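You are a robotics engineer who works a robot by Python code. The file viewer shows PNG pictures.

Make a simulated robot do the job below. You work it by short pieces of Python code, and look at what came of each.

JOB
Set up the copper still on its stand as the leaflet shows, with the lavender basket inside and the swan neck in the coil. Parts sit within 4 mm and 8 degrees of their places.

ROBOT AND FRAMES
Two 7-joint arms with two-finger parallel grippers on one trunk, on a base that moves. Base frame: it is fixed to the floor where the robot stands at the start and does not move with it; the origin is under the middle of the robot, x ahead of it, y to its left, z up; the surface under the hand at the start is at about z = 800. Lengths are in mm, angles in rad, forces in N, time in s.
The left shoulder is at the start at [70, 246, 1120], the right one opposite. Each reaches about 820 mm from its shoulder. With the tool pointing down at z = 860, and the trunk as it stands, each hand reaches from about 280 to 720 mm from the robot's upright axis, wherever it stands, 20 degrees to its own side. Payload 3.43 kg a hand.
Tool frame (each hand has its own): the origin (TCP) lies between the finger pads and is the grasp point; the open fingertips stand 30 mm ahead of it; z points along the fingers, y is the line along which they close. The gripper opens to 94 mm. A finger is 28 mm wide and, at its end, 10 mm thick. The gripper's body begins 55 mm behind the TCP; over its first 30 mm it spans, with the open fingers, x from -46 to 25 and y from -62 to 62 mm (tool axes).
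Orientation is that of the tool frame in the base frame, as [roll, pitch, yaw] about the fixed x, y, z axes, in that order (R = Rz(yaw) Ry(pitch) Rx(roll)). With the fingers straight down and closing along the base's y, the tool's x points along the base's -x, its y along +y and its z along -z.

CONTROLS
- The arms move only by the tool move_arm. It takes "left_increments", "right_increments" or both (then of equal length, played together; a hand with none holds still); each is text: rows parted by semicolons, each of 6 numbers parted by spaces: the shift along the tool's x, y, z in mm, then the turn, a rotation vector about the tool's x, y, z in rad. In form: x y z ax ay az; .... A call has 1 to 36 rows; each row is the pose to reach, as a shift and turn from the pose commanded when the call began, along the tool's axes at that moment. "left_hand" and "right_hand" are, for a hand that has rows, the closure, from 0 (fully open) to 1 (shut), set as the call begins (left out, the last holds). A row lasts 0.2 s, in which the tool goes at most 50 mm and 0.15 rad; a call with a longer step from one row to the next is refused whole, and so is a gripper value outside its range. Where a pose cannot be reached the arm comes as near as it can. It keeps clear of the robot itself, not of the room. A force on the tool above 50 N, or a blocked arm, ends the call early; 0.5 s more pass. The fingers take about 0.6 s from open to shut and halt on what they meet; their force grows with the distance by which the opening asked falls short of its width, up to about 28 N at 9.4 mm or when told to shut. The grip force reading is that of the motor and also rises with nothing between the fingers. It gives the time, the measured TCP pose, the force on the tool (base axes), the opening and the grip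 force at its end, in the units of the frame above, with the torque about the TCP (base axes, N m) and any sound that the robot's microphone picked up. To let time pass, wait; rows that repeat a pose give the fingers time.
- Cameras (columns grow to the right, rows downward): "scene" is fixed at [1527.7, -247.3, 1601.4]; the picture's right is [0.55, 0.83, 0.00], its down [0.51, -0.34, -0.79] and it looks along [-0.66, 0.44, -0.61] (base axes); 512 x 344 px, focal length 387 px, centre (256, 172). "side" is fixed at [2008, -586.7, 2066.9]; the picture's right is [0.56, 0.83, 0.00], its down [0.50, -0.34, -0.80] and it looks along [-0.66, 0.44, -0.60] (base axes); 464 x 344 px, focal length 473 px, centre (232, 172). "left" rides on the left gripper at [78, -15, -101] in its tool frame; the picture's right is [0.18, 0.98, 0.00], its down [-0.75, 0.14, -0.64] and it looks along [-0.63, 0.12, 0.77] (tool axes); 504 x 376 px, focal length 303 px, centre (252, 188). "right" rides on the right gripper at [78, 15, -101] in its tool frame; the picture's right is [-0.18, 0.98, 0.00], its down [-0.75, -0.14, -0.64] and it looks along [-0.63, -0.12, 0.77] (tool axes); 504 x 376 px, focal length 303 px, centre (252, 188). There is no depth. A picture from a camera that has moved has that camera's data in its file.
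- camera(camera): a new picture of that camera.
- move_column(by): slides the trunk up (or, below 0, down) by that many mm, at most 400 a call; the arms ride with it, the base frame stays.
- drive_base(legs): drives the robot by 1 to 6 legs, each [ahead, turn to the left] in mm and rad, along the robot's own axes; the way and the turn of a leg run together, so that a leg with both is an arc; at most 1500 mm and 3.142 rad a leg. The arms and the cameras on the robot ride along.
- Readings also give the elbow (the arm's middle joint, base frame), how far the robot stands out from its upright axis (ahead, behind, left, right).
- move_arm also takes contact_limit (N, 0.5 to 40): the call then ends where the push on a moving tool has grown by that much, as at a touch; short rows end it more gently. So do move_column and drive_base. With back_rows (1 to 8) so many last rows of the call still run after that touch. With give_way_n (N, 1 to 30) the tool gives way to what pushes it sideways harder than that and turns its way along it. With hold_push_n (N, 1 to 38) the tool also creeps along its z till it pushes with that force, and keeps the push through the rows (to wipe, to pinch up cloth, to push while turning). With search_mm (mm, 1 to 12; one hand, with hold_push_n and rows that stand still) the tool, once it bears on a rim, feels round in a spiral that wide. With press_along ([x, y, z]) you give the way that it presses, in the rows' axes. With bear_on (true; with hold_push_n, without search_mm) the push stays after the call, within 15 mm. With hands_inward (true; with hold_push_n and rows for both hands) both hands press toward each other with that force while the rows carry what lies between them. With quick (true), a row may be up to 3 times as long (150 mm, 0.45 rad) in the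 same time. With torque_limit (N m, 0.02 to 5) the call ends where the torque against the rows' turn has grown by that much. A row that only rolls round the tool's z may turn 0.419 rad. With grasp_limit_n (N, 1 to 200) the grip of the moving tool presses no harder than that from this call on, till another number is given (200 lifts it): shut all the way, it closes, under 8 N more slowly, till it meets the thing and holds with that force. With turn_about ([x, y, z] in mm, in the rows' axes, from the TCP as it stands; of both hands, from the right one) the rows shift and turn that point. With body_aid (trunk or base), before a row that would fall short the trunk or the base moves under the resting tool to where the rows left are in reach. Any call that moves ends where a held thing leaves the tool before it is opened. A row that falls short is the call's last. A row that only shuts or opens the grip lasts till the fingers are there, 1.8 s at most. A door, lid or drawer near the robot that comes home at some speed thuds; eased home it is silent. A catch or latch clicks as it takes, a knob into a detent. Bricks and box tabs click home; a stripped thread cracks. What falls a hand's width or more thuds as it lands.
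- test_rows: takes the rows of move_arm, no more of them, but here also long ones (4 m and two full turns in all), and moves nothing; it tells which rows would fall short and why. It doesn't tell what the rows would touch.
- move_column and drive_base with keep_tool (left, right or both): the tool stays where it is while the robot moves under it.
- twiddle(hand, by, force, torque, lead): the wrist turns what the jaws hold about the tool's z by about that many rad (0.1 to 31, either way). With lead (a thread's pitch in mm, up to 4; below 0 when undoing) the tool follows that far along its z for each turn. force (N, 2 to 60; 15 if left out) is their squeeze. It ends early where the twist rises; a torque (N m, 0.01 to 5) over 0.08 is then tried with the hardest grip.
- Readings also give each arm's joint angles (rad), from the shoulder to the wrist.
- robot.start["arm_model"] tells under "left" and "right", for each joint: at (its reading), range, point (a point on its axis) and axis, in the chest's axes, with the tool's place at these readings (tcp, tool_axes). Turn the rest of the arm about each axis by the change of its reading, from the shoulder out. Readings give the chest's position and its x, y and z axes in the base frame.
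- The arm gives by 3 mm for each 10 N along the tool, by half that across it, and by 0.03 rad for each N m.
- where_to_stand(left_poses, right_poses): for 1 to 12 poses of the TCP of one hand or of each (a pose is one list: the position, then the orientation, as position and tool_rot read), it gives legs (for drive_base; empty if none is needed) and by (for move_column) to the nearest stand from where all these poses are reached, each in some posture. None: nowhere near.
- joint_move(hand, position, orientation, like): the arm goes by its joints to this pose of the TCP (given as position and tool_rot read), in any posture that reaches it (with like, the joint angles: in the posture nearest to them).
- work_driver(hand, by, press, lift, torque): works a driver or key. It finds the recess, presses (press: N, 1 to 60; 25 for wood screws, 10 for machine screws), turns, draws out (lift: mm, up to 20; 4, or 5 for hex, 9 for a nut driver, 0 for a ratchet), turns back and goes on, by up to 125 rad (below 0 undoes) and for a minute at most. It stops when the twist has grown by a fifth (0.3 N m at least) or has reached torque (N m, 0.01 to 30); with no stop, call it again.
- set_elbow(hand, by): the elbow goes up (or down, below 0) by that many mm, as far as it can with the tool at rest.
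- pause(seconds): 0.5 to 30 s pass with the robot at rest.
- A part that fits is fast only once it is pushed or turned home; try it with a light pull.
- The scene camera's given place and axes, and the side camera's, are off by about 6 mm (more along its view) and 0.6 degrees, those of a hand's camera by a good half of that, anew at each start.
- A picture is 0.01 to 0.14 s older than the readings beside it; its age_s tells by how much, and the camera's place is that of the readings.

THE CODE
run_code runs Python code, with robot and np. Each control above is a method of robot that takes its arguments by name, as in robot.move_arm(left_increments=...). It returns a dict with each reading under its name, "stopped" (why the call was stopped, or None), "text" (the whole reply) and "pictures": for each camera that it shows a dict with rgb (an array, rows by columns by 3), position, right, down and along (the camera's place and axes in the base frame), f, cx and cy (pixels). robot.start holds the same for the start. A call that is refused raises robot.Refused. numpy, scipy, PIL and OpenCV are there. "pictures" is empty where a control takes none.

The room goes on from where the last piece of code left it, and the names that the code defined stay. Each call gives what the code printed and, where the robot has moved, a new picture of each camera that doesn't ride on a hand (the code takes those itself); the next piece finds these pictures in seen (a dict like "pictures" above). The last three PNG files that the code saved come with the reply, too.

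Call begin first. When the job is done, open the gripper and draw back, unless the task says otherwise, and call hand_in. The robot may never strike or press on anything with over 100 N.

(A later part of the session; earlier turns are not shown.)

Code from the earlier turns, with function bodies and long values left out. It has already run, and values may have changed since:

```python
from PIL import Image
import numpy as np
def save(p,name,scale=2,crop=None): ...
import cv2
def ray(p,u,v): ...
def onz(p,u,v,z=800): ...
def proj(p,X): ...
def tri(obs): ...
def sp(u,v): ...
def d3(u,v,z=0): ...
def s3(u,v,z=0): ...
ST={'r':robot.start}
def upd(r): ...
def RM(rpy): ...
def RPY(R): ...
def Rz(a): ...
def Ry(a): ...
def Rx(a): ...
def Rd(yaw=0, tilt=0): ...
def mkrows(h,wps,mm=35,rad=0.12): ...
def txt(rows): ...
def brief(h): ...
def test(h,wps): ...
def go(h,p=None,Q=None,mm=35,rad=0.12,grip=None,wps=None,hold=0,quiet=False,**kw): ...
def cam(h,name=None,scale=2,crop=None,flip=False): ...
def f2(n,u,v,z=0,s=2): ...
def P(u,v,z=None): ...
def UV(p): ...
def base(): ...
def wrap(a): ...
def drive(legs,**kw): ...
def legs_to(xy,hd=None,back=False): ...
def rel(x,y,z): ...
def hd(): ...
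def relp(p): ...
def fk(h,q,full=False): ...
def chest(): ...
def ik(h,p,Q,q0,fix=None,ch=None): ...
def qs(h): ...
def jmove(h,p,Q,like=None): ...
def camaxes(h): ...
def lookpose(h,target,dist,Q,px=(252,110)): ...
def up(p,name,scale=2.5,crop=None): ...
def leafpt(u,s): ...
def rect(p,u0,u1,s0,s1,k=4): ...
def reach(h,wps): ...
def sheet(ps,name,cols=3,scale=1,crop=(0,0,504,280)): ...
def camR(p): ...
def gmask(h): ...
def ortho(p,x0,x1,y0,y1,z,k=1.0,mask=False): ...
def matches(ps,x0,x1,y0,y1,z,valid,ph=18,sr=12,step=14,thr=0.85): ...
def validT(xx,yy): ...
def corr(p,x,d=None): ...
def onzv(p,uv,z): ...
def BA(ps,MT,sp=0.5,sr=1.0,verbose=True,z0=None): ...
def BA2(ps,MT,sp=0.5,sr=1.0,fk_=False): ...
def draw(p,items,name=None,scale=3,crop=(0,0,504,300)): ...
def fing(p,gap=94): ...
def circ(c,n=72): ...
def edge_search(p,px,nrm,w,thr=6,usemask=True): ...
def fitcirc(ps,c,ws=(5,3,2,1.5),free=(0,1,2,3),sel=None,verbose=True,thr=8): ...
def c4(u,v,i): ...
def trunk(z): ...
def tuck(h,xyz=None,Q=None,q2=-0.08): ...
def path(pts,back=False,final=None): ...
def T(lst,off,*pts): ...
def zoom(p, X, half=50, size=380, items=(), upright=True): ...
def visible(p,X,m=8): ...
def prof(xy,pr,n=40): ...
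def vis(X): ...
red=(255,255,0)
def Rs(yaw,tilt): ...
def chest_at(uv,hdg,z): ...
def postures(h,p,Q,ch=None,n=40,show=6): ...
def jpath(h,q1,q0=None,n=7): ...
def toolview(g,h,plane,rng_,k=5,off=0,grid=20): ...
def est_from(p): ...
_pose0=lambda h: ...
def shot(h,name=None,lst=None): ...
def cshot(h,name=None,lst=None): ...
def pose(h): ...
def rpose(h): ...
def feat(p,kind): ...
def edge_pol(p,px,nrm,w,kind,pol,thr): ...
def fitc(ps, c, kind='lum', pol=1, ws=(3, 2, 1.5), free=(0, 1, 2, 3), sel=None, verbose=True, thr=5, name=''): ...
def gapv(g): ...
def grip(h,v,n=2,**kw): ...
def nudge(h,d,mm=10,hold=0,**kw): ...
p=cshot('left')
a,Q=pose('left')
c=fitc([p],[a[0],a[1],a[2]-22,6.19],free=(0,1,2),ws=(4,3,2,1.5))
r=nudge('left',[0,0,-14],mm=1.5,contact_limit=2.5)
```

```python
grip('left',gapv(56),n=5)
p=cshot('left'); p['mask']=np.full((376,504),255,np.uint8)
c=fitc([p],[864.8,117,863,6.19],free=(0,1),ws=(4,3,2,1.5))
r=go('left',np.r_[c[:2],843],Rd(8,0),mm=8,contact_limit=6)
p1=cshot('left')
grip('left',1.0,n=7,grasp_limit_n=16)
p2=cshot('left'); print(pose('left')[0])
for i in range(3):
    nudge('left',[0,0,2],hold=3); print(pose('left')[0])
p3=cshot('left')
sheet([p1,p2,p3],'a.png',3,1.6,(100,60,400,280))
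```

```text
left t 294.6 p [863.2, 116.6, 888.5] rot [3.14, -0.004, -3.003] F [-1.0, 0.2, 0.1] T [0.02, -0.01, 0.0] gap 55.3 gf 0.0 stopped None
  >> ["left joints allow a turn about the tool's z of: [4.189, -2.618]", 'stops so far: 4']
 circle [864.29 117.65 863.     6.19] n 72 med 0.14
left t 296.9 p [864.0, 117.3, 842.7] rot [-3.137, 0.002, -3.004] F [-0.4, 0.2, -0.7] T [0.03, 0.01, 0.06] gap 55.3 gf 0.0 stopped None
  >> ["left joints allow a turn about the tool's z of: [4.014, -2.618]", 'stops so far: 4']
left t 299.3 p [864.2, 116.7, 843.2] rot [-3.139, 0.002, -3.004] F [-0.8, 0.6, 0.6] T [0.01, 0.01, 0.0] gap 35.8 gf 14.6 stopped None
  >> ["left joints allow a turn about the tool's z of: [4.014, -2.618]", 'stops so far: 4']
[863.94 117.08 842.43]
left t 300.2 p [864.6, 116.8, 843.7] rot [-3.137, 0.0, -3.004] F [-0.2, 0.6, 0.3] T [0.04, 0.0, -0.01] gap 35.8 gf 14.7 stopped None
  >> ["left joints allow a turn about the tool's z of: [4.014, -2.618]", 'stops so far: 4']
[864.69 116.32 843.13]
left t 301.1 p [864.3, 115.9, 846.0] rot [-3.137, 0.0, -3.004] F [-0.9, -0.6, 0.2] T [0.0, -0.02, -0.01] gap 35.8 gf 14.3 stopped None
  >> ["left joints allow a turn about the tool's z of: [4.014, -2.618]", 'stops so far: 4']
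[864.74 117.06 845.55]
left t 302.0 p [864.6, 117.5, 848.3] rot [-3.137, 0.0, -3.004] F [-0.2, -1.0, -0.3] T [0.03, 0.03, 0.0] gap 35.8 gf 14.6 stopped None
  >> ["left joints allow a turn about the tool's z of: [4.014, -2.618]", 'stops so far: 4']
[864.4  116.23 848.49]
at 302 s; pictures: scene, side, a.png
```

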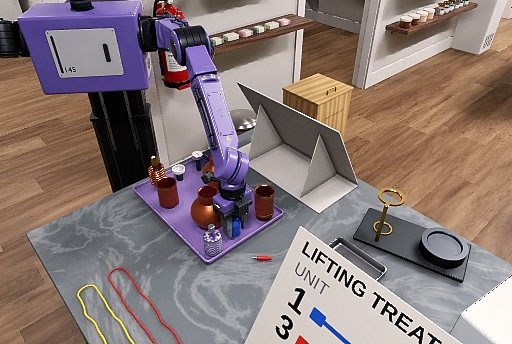

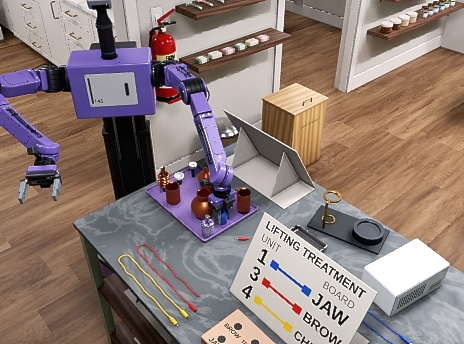

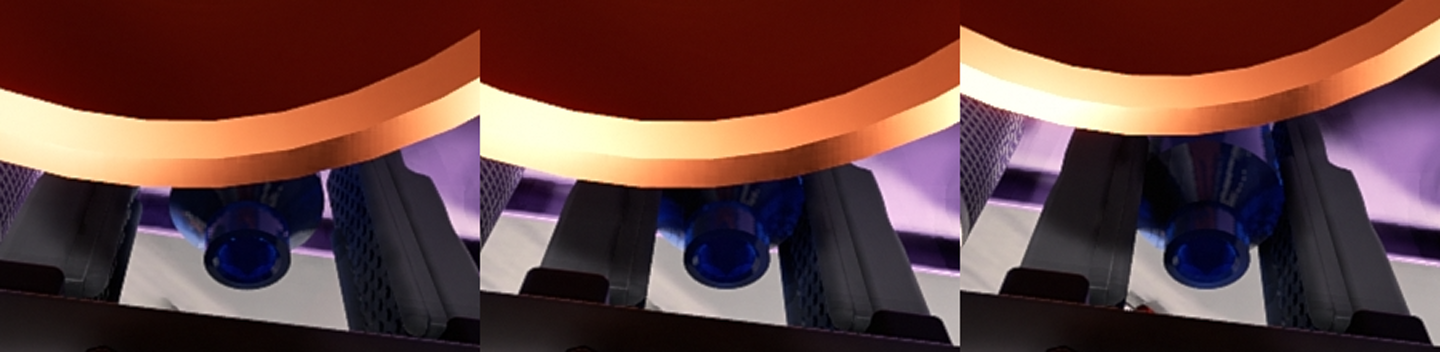

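```python
nudge('left',[0,0,20],mm=5,hold=2); p1=cshot('left')
if ST['r']['left_finger_gap']>35:
    nudge('left',[0,0,130],mm=15,hold=2)
p2=cshot('left')
sheet([p3,p1,p2],'a.png',3,1.6,(100,60,400,280))
def intool(p,c): return p['Q'].T@(np.array(c[:3])-p['tcp'])
NOM=np.full((376,504),255,np.uint8)
p2['mask']=NOM; a=p2['tcp']; c=fitc([p2],[a[0],a[1],a[2]+20,6.19],'blue',1,free=(0,1,2),ws=(4,3,2,1.5)); print(intool(p2,c))
```

```text
left t 303.3 p [864.4, 116.4, 867.8] rot [-3.14, 0.0, -3.005] F [-0.1, -0.3, -0.5] T [0.01, 0.01, -0.04] gap 35.8 gf 14.8 stopped None
  >> ["left joints allow a turn about the tool's z of: [4.189, -2.618]", 'stops so far: 4']
left t 305.6 p [864.8, 116.1, 999.3] rot [-3.138, -0.002, -3.005] F [1.0, 0.0, 0.7] T [-0.02, -0.02, -0.01] gap 35.8 gf 14.3 stopped None
  >> ["left joints allow a turn about the tool's z of: [4.189, -2.618]", 'stops so far: 4']
 circle [ 866.59  117.53 1017.63    6.19] n 43 med 0.13
[ -2.72   0.23 -18.41]
at 306 s; pictures: scene, side, a.png
```

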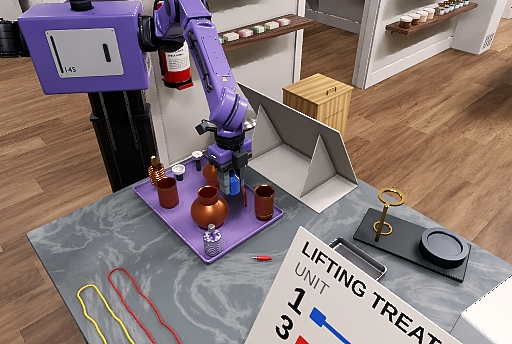

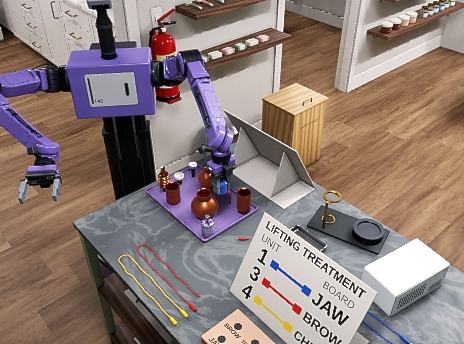

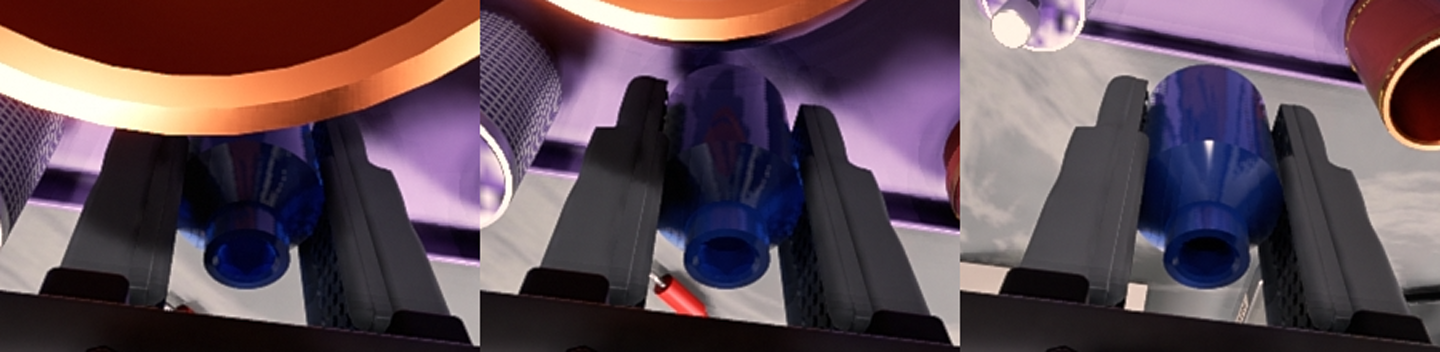

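```python
print(UV(s3(350,805,800)),UV(s3(260,855,800)),UV(pose('right')[0]))
go('left',P(110,730,1000),Rd(-10,0),mm=25)
go('left',P(110,730,847),Rd(-10,0),mm=20,hold=1)
r=nudge('left',[0,0,-16],mm=1.5,contact_limit=2.5); print(pose('left')[0])
```

```text
[287.26 761.41] [286.   839.58] [ 118.72 1006.96]
left t 309.4 p [621.4, -189.4, 996.3] rot [-3.141, 0.001, 2.973] F [1.6, 0.8, -1.2] T [0.03, 0.02, 0.0] gap 35.8 gf 14.1 stopped None
  >> ["left joints allow a turn about the tool's z of: [5.411, -0.175]", 'stops so far: 4']
left t 311.6 p [619.3, -187.0, 846.2] rot [3.132, 0.003, 2.964] F [0.0, -1.1, -0.7] T [0.02, 0.02, 0.02] gap 35.8 gf 13.8 stopped None
  >> ["left joints allow a turn about the tool's z of: [4.887, -0.873]", 'stops so far: 4']
left t 313.6 p [619.3, -186.8, 838.8] rot [3.132, 0.003, 2.964] F [-0.3, -0.1, 0.8] T [0.02, 0.03, -0.01] gap 35.8 gf 14.0 stopped stopped in row 8 (left hand): the force on the tool changed by as much as was asked; the commanded pose now lies on the row's line, as far along as the tool got
  >> ["left joints allow a turn about the tool's z of: [4.887, -0.698]", 'stops so far: 4', "stopped in row 8 (left hand): the force on the tool changed by as much as was asked; the commanded pose now lies on the row's line, as far along as the tool got"]
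[ 619.66 -186.78  837.64]
at 314 s; pictures: scene, side
```

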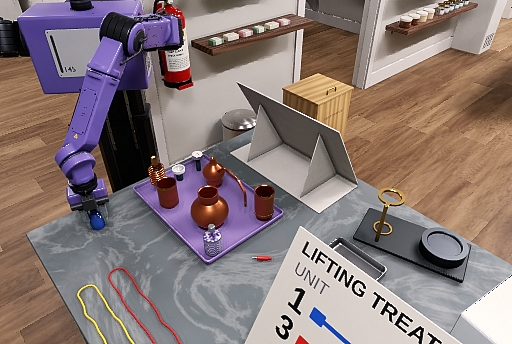

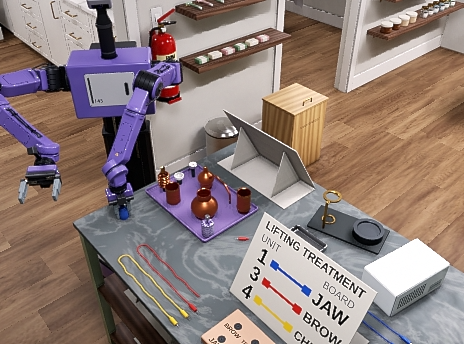

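```python
grip('left',gapv(62),n=5)
nudge('left',[0,0,70],mm=15,hold=2)
p=cshot('left'); p['mask']=NOM
BOT=fitc([p],[620,-187,858,6.19],free=(0,1),ws=(4,3,2,1.5)); fitc([p],[620,-187,840.6,19],'blue',-1,free=(0,1),ws=(3,2,1.5),sel='far')
draw(p,[(circ(BOT,24),red)],'a.png',2)
go('left',P(110,700,1150),Rd(-10),quiet=True)
go('left',rel(500,170,1160),Rd(hd()),grip=0)
go('right',rel(660,-220,1170),Rs(hd(),10))
drive(legs_to(P(-490,565),8,back=True))
pp,Q=rel(640,180,1170),Rs(hd(),10)
q,e=ik('left',pp,Q,np.array([2.0,0.6,0.7,1.9,-0.2,1.0,1.8])); print(qs('left'),q,e); jpath('left',q)
```

```text
left t 315.0 p [619.0, -188.5, 838.6] rot [3.132, 0.003, 2.964] F [-0.3, 0.5, 0.2] T [0.04, -0.03, 0.01] gap 61.7 gf 0.1 stopped None
  >> ["left joints allow a turn about the tool's z of: [4.887, -0.698]", 'stops so far: 4']
left t 316.7 p [619.9, -187.0, 909.5] rot [3.132, 0.003, 2.964] F [0.2, -0.4, -0.9] T [0.0, 0.02, 0.03] gap 61.7 gf 0.0 stopped None
  >> ["left joints allow a turn about the tool's z of: [4.887, -0.698]", 'stops so far: 4']
 circle [ 620.81 -187.45  858.      6.19] n 40 med 0.29
 circle [ 621.72 -187.4   840.6    19.  ] n 33 med 0.12
left t 320.1 p [670.4, -47.2, 1157.7] rot [-3.137, 0.003, 2.686] F [0.0, -0.4, 0.6] T [-0.02, -0.01, -0.02] gap 93.9 gf 0.1 stopped None
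  >> ["left joints allow a turn about the tool's z of: [5.236, -2.618]", 'stops so far: 4']
right t 321.3 p [639.0, -470.3, 1169.3] rot [-3.134, -1.394, -0.462] F [-0.6, -1.0, -0.1] T [0.02, -0.04, -0.01] gap 94.0 gf 0.0 stopped None
  >> ["right joints allow a turn about the tool's z of: [2.443, -3.316]", 'stops so far: 4']
base [   4.4 -107.9] uv [-488.05  565.48] hd 7.8 out [691.0, 272.0, 398.0, 529.0] stopped None ['stops so far: 4']
[ 2.71  0.32  0.48  1.69 -0.08 -1.45  0.96] [2.3  0.7  0.77 2.   0.01 1.13 1.68] 0.0003014786547801843
0.00 tcp rel [ 498.28  175.52 1158.3 ] uv [ 10.86 391.76] z-axis [ 0.01 -0.   -1.  ] elbow z 1437.0
0.17 tcp rel [ 522.75  110.57 1141.39] uv [ 35.1  456.81] z-axis [ 0.14 -0.34 -0.93] elbow z 1423.0
0.33 tcp rel [ 553.66   66.28 1147.85] uv [ 65.85 501.21] z-axis [ 0.33 -0.58 -0.75] elbow z 1408.0
0.50 tcp rel [ 588.34   52.07 1165.54] uv [100.48 515.55] z-axis [ 0.55 -0.66 -0.52] elbow z 1391.0
0.67 tcp rel [ 620.3    70.42 1181.23] uv [132.51 497.31] z-axis [ 0.76 -0.56 -0.31] elbow z 1373.0
0.83 tcp rel [ 640.54  116.63 1184.41] uv [152.91 451.18] z-axis [ 0.93 -0.33 -0.19] elbow z 1354.0
1.00 tcp rel [ 640.02  180.01 1169.99] uv [152.62 387.79] z-axis [ 0.98 -0.   -0.17] elbow z 1336.0
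at 328 s; pictures: scene, side, a.png
```

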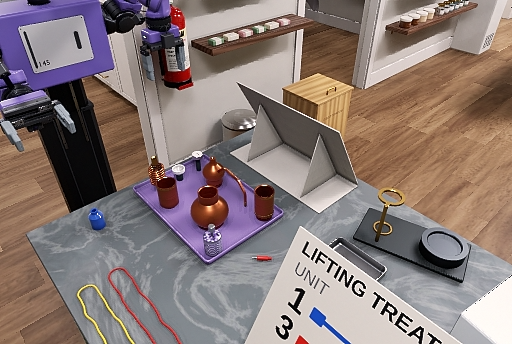

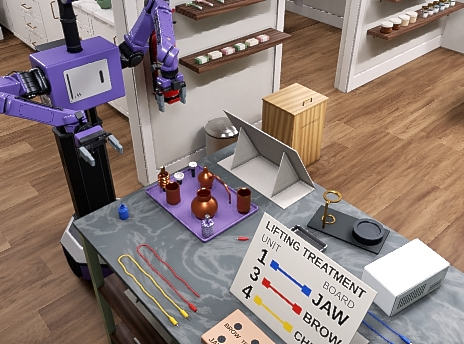

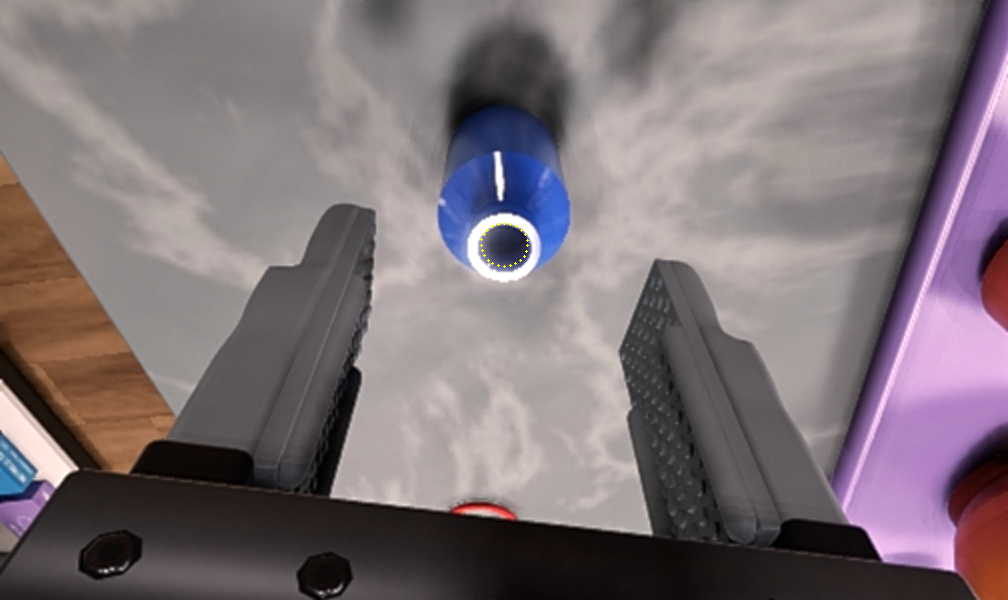

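```python
jmove('left',pp,Q,q)
def side_tcp(xy,zc,Q,dz): return np.r_[xy[0],xy[1],zc]-Q[:,2]*dz
def hdir(yaw): return np.array([np.cos(np.radians(yaw)),np.sin(np.radians(yaw)),0])
Qb=Rs(8,22); gb=side_tcp([621.2,-187.4],829,Qb,5)
pre=gb-hdir(8)*75+[0,0,30]
print(reach('right',[(pre+[0,0,100],Qb),(pre,Qb),(gb,Qb)]))
go('right',wps=[(pre+[0,0,100],Qb),(pre,Qb)],grip=gapv(70),mm=25,hold=2)
print(qs('right'),UV(ST['r']['right_elbow']),ST['r']['right_elbow'][2])
p=cshot('right'); p['mask']=NOM
c=fitc([p],[621,-187.4,858,6.19],free=(0,1),ws=(3,2,1.5)); c2=fitc([p],[621,-187.4,840.6,19],'blue',-1,free=(0,1),ws=(3,2,1.5),sel='near')
draw(p,[(circ([621.2,-187.4,858,6.19],24),red),(circ([621.2,-187.4,840.6,19],36),red),(circ([621.2,-187.4,800,19],36),red)],'a.png',2.5);
```

```text
left t 331.1 p [614.8, 158.0, 1170.3] rot [-3.133, -1.398, 0.131] F [-0.4, -0.5, -0.2] T [0.0, -0.01, 0.01] gap 93.9 gf 0.1 stopped None
  >> ['stops so far: 4']
[2.311, 0.698, 0.754, 2.0, 0.012, 1.124, 1.695] [ 258.    419.09 1336.  ] [691.0, 272.0, 494.0, 530.0]
(True, 'every row is in reach')
right t 334.5 p [540.9, -198.6, 863.2] rot [-3.138, -1.183, 0.135] F [0.2, 0.3, 0.6] T [0.01, -0.04, 0.0] gap 70.0 gf 0.1 stopped None
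  >> ["right joints allow a turn about the tool's z of: [1.571, -2.793]", 'stops so far: 4']
[ 1.62  0.58  0.66  2.01 -0.61  1.57  1.87] [-165.8   954.82] 1181.1
 circle [ 623.66 -186.47  858.      6.19] n 72 med 0.26
 circle [ 623.1  -186.69  840.6    19.  ] n 41 med 0.13
at 335 s; pictures: scene, side, a.png
```

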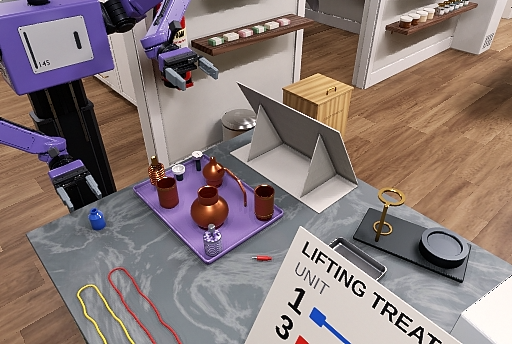

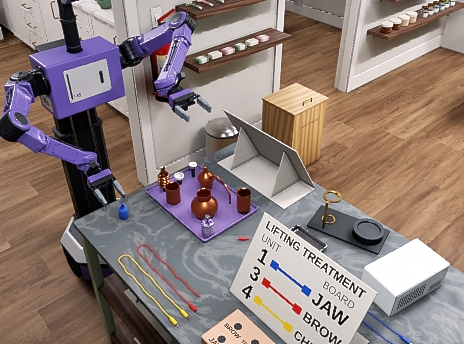

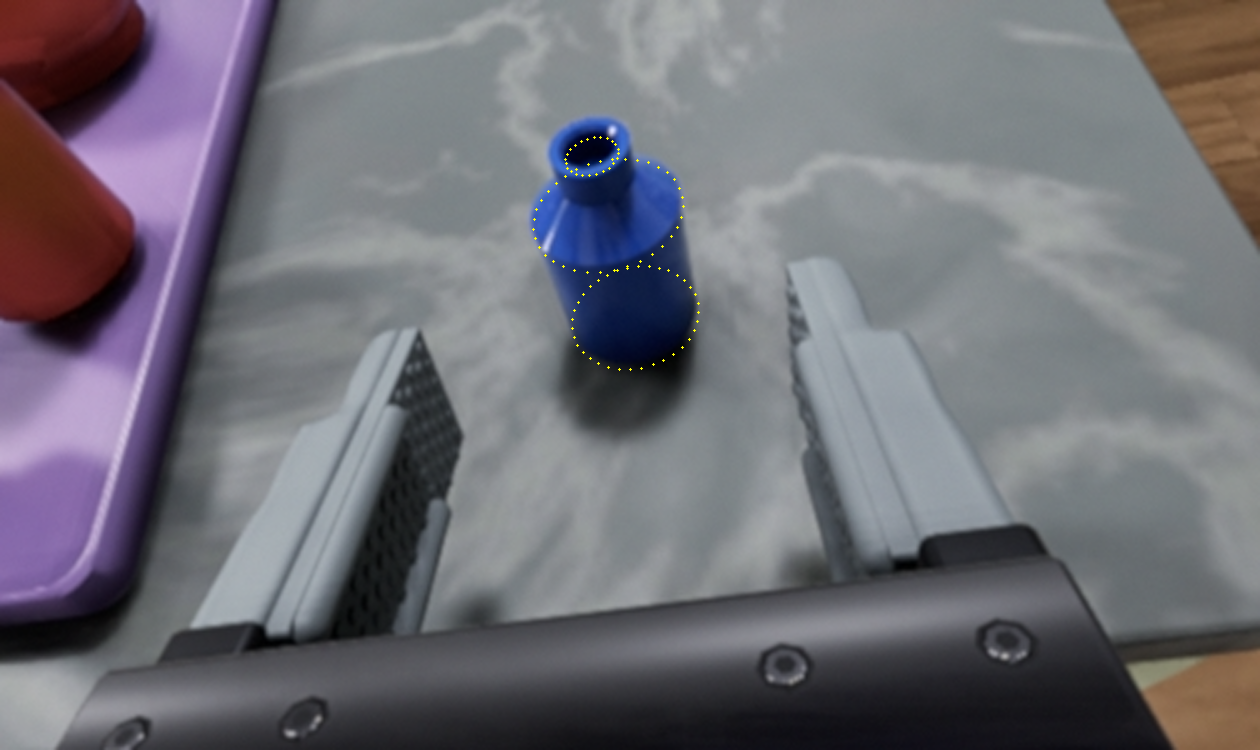

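```python
pA=p
gb=side_tcp([622.3,-187],829.5,Qb,5)
r=go('right',wps=[(gb-hdir(8)*40+[0,0,8],Qb),(gb,Qb)],mm=8,contact_limit=5)
p=cshot('right'); p['mask']=NOM; print(p['tcp'],gb)
c=fitc([p,pA],[622,-187,858,6.19],free=(0,1,2),ws=(3,2,1.5)); c2=fitc([p,pA],[622,-187,840.6,19],'blue',-1,free=(0,1,2),ws=(3,2,1.5),sel='near'); print(intool(p,c))
draw(p,[(circ(c,24),red),(circ(c2,36),red),(fing(p,p['gap']),(0,255,0))],'a.png',2.5);
```

```text
right t 338.4 p [617.3, -188.5, 830.5] rot [3.134, -1.189, 0.148] F [0.1, 0.1, -0.2] T [-0.01, 0.01, -0.02] gap 70.0 gf 0.0 stopped None
  >> ["right joints allow a turn about the tool's z of: [2.094, -2.793]", 'stops so far: 4']
[ 617.71 -187.07  830.12] [ 617.71 -187.65  831.37]
 circle [ 622.06 -186.77  859.22    6.19] n 99 med 0.33
 circle [ 621.98 -186.93  841.96   19.  ] n 56 med 0.19
[28.62  0.4  -6.77]
at 338 s; pictures: scene, side, a.png
```

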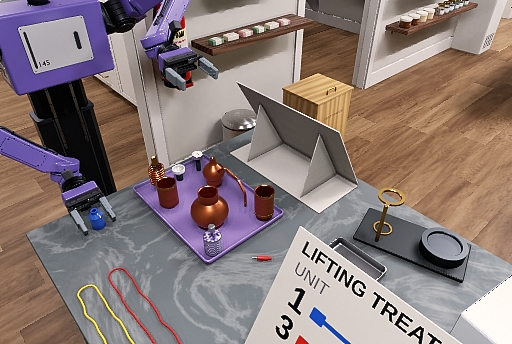

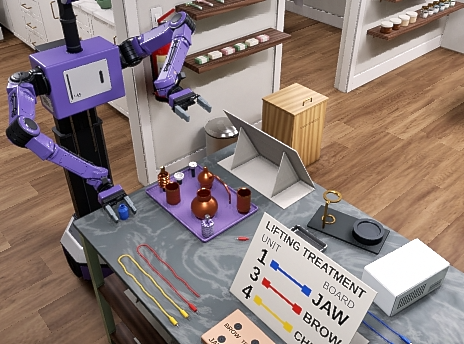

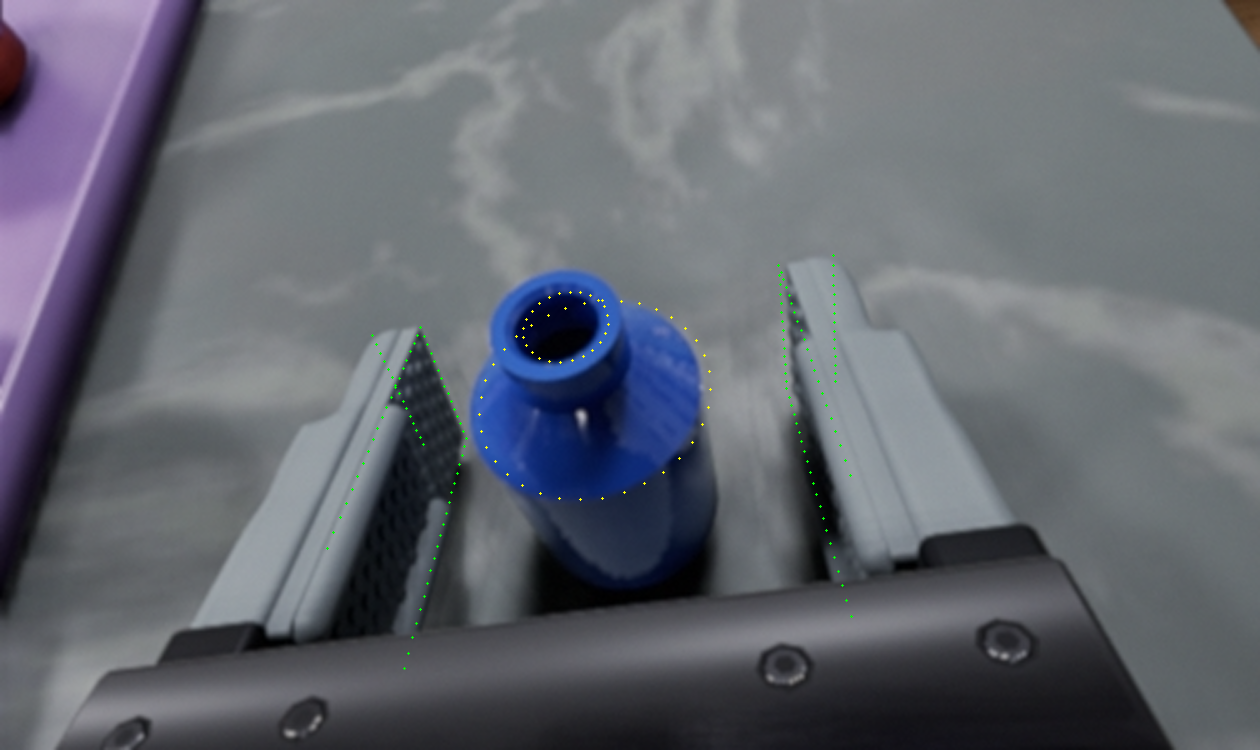

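```python
grip('right',1.0,n=7,grasp_limit_n=18); p1=cshot('right'); GB0=pose('right')
nudge('right',[0,0,6],mm=2,hold=2); p2=cshot('right')
def same(a,b,box):
    x0,y0,x1,y1=box; A=cv2.cvtColor(np.asarray(a['rgb']).astype(np.uint8),cv2.COLOR_RGB2GRAY).astype(np.float32); B=cv2.cvtColor(np.asarray(b['rgb']).astype(np.uint8),cv2.COLOR_RGB2GRAY).astype(np.float32)
    C=cv2.matchTemplate(B[max(0,y0-20):y1+20,x0-20:x1+20],A[y0:y1,x0:x1],cv2.TM_CCOEFF_NORMED); i,j=np.unravel_index(C.argmax(),C.shape); return j-20,i-min(20,y0),round(float(C.max()),2)
s=same(p1,p2,(200,112,255,165)); print(s)
if abs(s[0])+abs(s[1])<3:
    nudge('right',[0,0,100],mm=15,hold=2)
p3=cshot('right'); print(same(p1,p3,(200,112,255,165)))
sheet([p1,p2,p3],'a.png',3,1.6,(100,60,400,280))
```

```text
right t 340.9 p [618.4, -187.5, 830.0] rot [3.132, -1.189, 0.15] F [0.1, -0.9, 1.4] T [-0.01, 0.03, -0.04] gap 41.7 gf 15.7 stopped None
  >> ["right joints allow a turn about the tool's z of: [2.094, -2.793]", 'stops so far: 4']
right t 342.0 p [618.6, -188.9, 836.0] rot [3.136, -1.189, 0.148] F [-0.8, 0.5, -0.6] T [0.0, 0.06, -0.01] gap 41.7 gf 16.1 stopped None
  >> ["right joints allow a turn about the tool's z of: [2.094, -2.793]", 'stops so far: 4']
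(np.int64(0), np.int64(0), 1.0)
right t 344.0 p [618.4, -188.1, 935.4] rot [3.136, -1.189, 0.148] F [0.1, -0.9, 0.0] T [0.0, 0.02, -0.02] gap 41.7 gf 15.6 stopped None
  >> ["right joints allow a turn about the tool's z of: [2.443, -2.618]", 'stops so far: 4']
(np.int64(0), np.int64(0), 0.99)
at 344 s; pictures: scene, side, a.png
```

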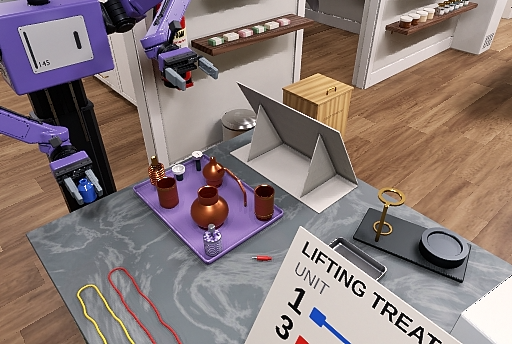

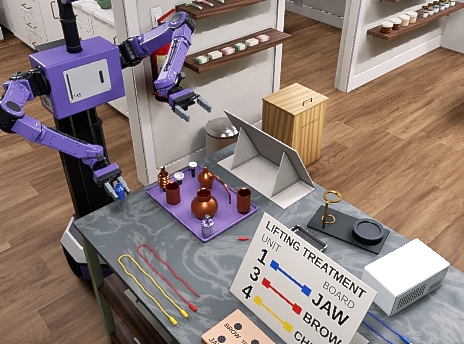

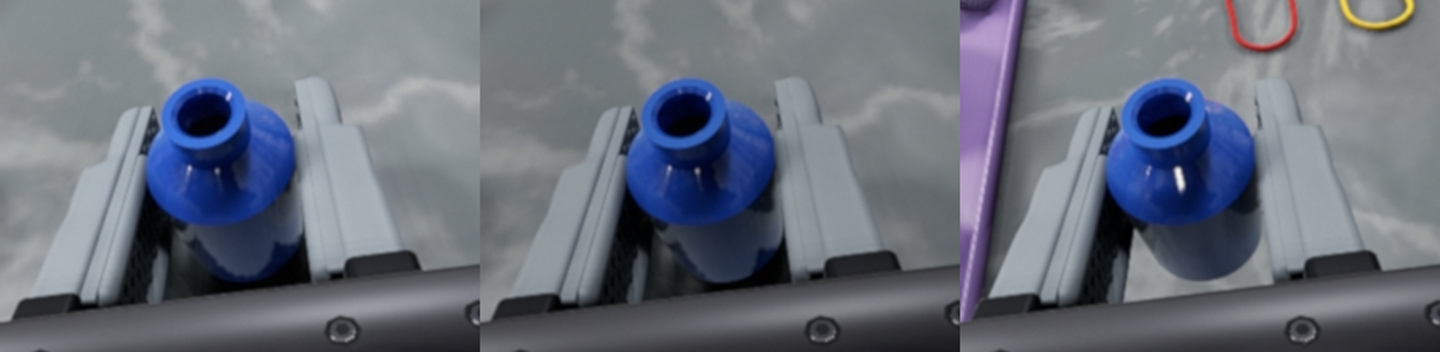

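```python
go('right',rel(560,-230,1050),Rs(hd(),22),mm=25)
g=cshot('left')
im=toolview(g,'left',(2,0),((-50,40),(-25,25)),k=12,off=np.array([0,47,0]),grid=10)
im2=toolview(g,'left',(2,0),((-50,40),(-25,25)),k=12,off=np.array([0,-47,0]),grid=10)
Image.fromarray(np.vstack([im,im2])).save('a.png')
```

```text
right t 345.7 p [591.0, -260.2, 1048.1] rot [3.134, -1.189, 0.148] F [-0.1, -0.1, -0.4] T [-0.01, 0.02, -0.03] gap 41.7 gf 15.7 stopped None
  >> ["right joints allow a turn about the tool's z of: [1.745, -3.316]", 'stops so far: 4']
at 346 s; pictures: scene, side, a.png
```

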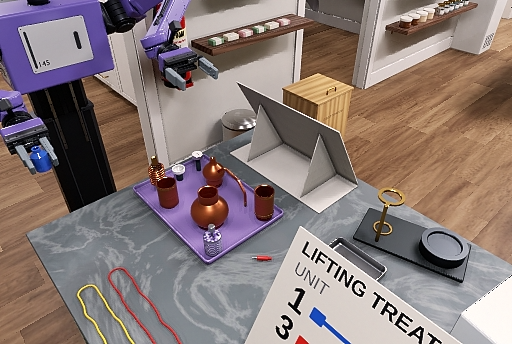

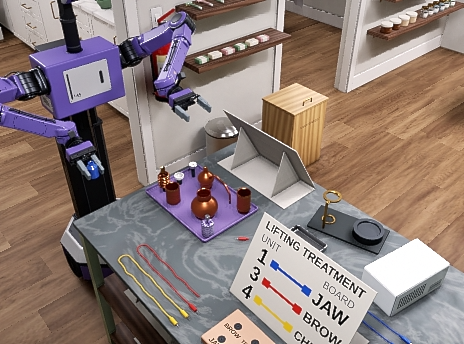

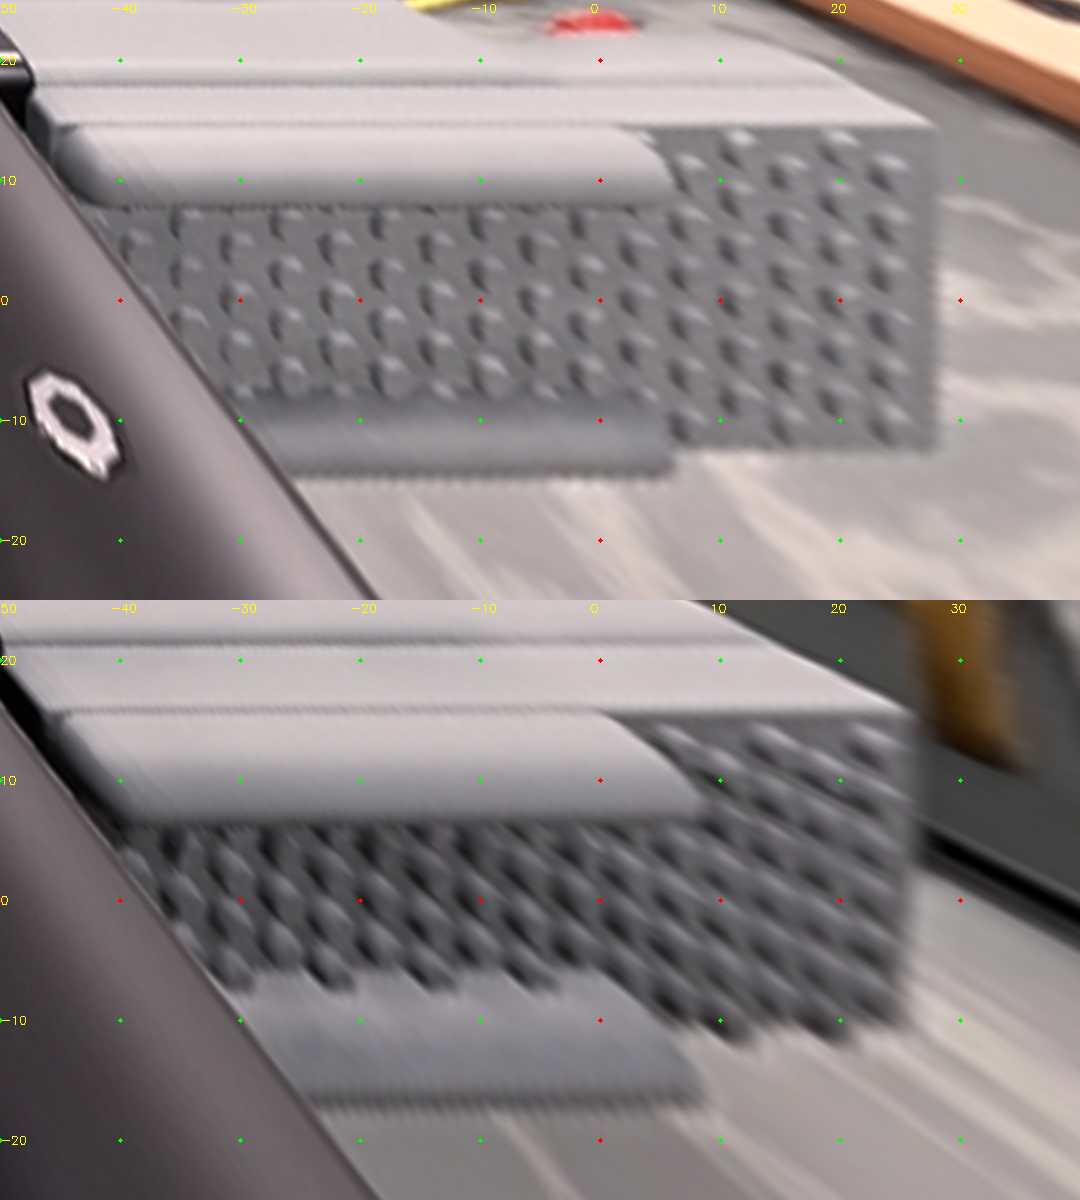

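```python
go('right',wps=[(GB0[0]+[0,0,80],GB0[1]),(GB0[0]+[0,0,8],GB0[1])],mm=20,hold=1)
r=nudge('right',[0,0,-13],mm=1.5,contact_limit=2.5); print(pose('right')[0],GB0[0])
grip('right',gapv(60),n=5)
p=cshot('right'); p['mask']=NOM
c=fitc([p],[622,-187,858.5,6.19],free=(0,1),ws=(4,3,2,1.5)); print(intool(p,c))
gb=side_tcp(c[:2],825.5,Qb,21)
go('right',wps=[(gb+[0,0,2],Qb),(gb,Qb)],mm=6,contact_limit=5)
p=cshot('right'); p['mask']=NOM
c=fitc([p],[*c[:2],858.5,6.19],free=(0,1),ws=(4,3,2,1.5)); print(intool(p,c),intool(p,c-[0,0,33,0]))
```

```text
right t 348.8 p [618.0, -185.4, 841.3] rot [-3.136, -1.183, 0.134] F [-0.1, 1.0, -0.3] T [0.01, -0.01, 0.01] gap 41.7 gf 16.2 stopped None
  >> ["right joints allow a turn about the tool's z of: [2.094, -2.793]", 'stops so far: 4']
right t 351.2 p [617.6, -186.4, 830.0] rot [-3.137, -1.18, 0.133] F [0.6, -0.4, -0.3] T [-0.01, 0.02, -0.01] gap 41.7 gf 15.6 stopped stopped in row 9 (right hand): the force on the tool changed by as much as was asked; the commanded pose now lies on the row's line, as far along as the tool got
  >> ["right joints allow a turn about the tool's z of: [2.094, -2.967]", 'stops so far: 4', "stopped in row 9 (right hand): the force on the tool changed by as much as was asked; the commanded pose now lies on the row's line, as far along as the tool got"]
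[ 618.21 -184.35  830.37] [ 618.67 -186.58  830.47]
right t 352.5 p [617.8, -187.4, 829.5] rot [-3.137, -1.18, 0.133] F [-1.0, -0.5, -0.4] T [-0.03, 0.02, -0.01] gap 59.6 gf 0.1 stopped None
  >> ["right joints allow a turn about the tool's z of: [2.094, -2.967]", 'stops so far: 4']
 circle [ 621.74 -187.97  858.5     6.19] n 22 med 0.36
[27.38  2.48 -7.38]
right t 353.9 p [602.0, -192.7, 834.5] rot [3.131, -1.186, 0.147] F [0.1, 0.3, 0.1] T [0.03, 0.02, -0.03] gap 59.6 gf 0.0 stopped None
  >> ["right joints allow a turn about the tool's z of: [2.094, -2.967]", 'stops so far: 4']
 circle [ 621.88 -186.99  858.5     6.19] n 27 med 0.62
[29.47 -0.27  8.37] [-1.14 -0.42 20.69]
at 354 s; pictures: scene, side
```

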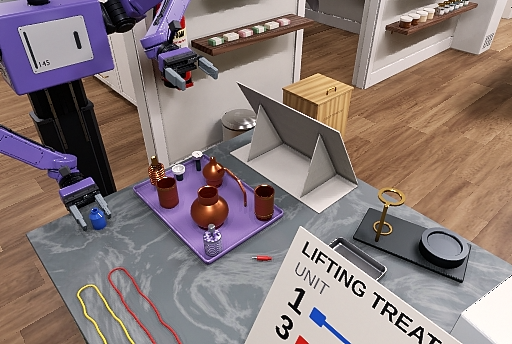

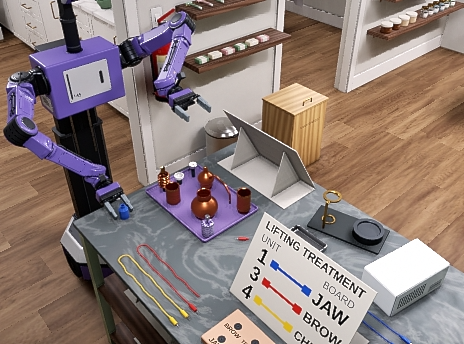

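```python
draw(p,[(circ(c,24),red),(circ([*c[:2],841,19],36),red),(circ([*c[:2],800.5,19],36),red),(fing(p,p['gap']),(0,255,0))],'a.png',4,(100,40,400,260));
```

```text
at 354 s; pictures: a.png
```

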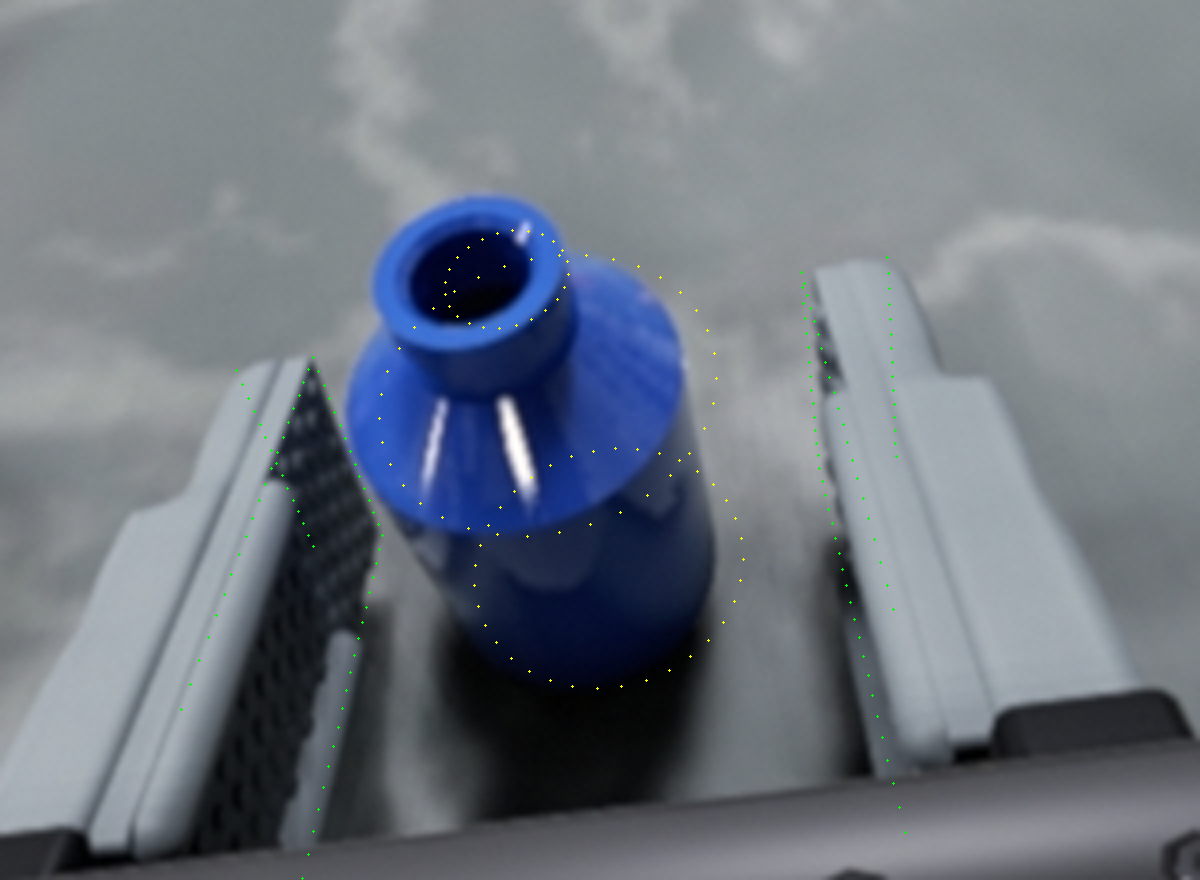

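```python
c=fitc([p],[621.4,-183.6,858.5,6.19],free=(0,1),ws=(6,4,2,1.5)); e=intool(p,c-[0,0,33,0]); print(e)
a,Q=pose('right'); nudge('right',Q@(e-[0,0,21]),hold=2)
p=cshot('right'); p['mask']=NOM; c=fitc([p],c,free=(0,1),ws=(6,4,2,1.5)); print(intool(p,c-[0,0,33,0]))
grip('right',1.0,n=7,grasp_limit_n=20); p1=cshot('right'); GB0=pose('right'); p1['mask']=NOM
c=fitc([p1],c,free=(0,1),ws=(6,4,2,1.5)); print(intool(p1,c-[0,0,33,0]))
nudge('right',[0,0,6],mm=2,hold=2); p2=cshot('right')
s=same(p1,p2,(195,90,255,140)); print(s)
if abs(s[0])+abs(s[1])<3: nudge('right',[0,0,100],mm=15,hold=2)
p3=cshot('right'); print(same(p1,p3,(195,90,255,140)))
sheet([p1,p2,p3],'a.png',3,1.6,(100,60,400,280))
```

```text
circle [ 622.47 -183.17  858.5     6.19] n 72 med 0.14
[-0.71 -4.13 21.72]
right t 354.5 p [602.1, -187.7, 832.8] rot [3.131, -1.186, 0.145] F [-0.3, 1.0, -0.5] T [-0.02, 0.01, -0.01] gap 59.6 gf 0.1 stopped None
  >> ["right joints allow a turn about the tool's z of: [2.094, -2.793]", 'stops so far: 4']
 circle [ 621.49 -183.97  858.5     6.19] n 72 med 0.24
[ 0.56  0.08 20.04]
right t 356.9 p [602.1, -187.6, 832.4] rot [-3.138, -1.191, 0.137] F [-0.7, -0.5, -0.5] T [-0.02, 0.0, 0.0] gap 37.1 gf 16.5 stopped None
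  >> ["right joints allow a turn about the tool's z of: [2.094, -2.793]", 'stops so far: 4']
 circle [ 622.87 -184.14  858.5     6.19] n 72 med 0.13
[ 0.39  0.26 21.34]
right t 358.2 p [601.3, -185.6, 839.1] rot [-3.138, -1.191, 0.137] F [-0.5, -0.5, -0.7] T [-0.01, 0.02, 0.01] gap 37.1 gf 17.1 stopped None
  >> ["right joints allow a turn about the tool's z of: [2.094, -2.793]", 'stops so far: 4']
(np.int64(0), np.int64(0), 1.0)
right t 360.2 p [602.7, -187.1, 938.8] rot [-3.138, -1.191, 0.137] F [-0.9, -0.6, -0.5] T [0.0, 0.01, 0.0] gap 37.1 gf 17.2 stopped None
  >> ["right joints allow a turn about the tool's z of: [2.443, -2.793]", 'stops so far: 4']
(np.int64(0), np.int64(0), 0.99)
at 360 s; pictures: scene, side, a.png
```

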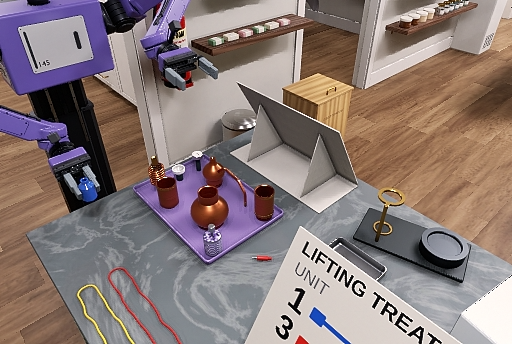

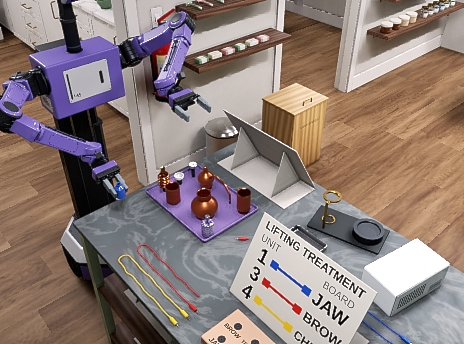

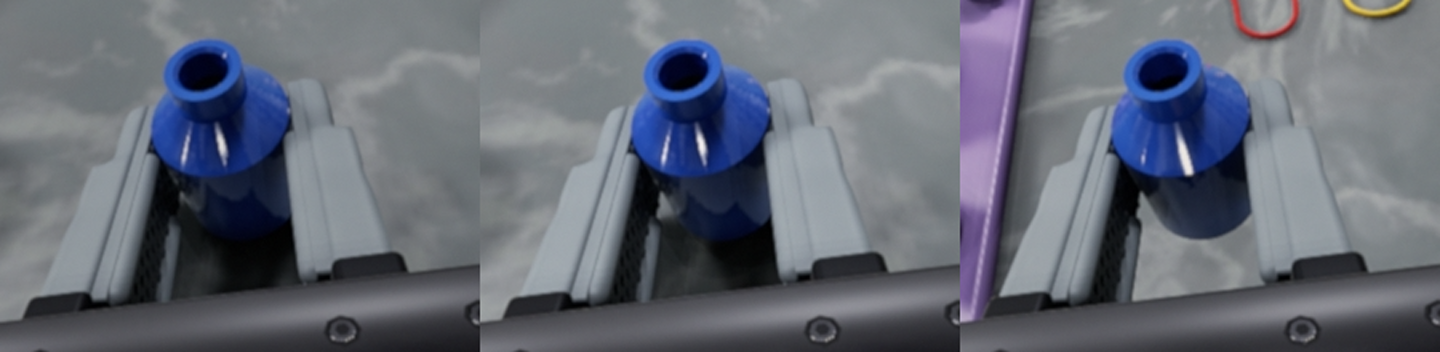

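```python
HELD={'right':dict(top=intool(p1,c),up=p1['Q'].T@[0,0,1],ref=p3)}; print(HELD['right']['top'],HELD['right']['up'])
go('right',rel(600,-260,1080),Rs(hd(),22),mm=25)
Qf=Rs(8,15); gf=side_tcp([555.5,94.6],835.5,Qf,21)
pre=gf-hdir(8)*70+[0,0,45]
wp=[(pre+[0,0,150],Qf),(pre,Qf)]
print(reach('left',wp+[(gf,Qf)]))
go('left',wps=wp,grip=gapv(60),mm=25,hold=2)
print(qs('left'),UV(ST['r']['left_elbow']),ST['r']['left_elbow'][2])
p=cshot('left'); p['mask']=NOM; pA=p
c=fitc([p],[555.5,94.6,848,17.3],'green',1,free=(0,1),ws=(5,3,2,1.5)); c2=fitc([p],[555.5,94.6,848,20.4],'green',-1,free=(0,1),ws=(5,3,2,1.5),sel='far')
draw(p,[(circ(c,24),(255,0,0)),(circ(c2,36),(255,0,0)),(np.array([P(u,v,z) for u in (18,) for v in range(330,560,8) for z in (800,815)]),(0,255,0))],'a.png',2.5);
```

```text
[31.04  0.21  9.12] [ 0.93 -0.   -0.37]
right t 362.0 p [633.1, -282.9, 1078.1] rot [-3.138, -1.191, 0.137] F [0.5, -0.9, -0.2] T [-0.03, 0.01, 0.01] gap 37.1 gf 16.4 stopped None
  >> ["right joints allow a turn about the tool's z of: [1.92, -3.665]", 'stops so far: 4']
(True, 'every row is in reach')
left t 365.6 p [466.7, 83.3, 884.7] rot [-3.139, -1.311, 0.131] F [0.4, -0.1, -0.6] T [0.02, 0.01, 0.0] gap 60.1 gf 0.0 stopped None
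  >> ["left joints allow a turn about the tool's z of: [1.745, -1.571]", 'stops so far: 4']
[ 1.74  0.21  0.48  2.08 -0.62  1.96  1.98] [-130.42  272.  ] 1219.1
 circle [556.38  95.32 848.    17.3 ] n 72 med 0.14
 circle [556.42  95.37 848.    20.4 ] n 40 med 0.24
at 366 s; pictures: scene, side, a.png
```

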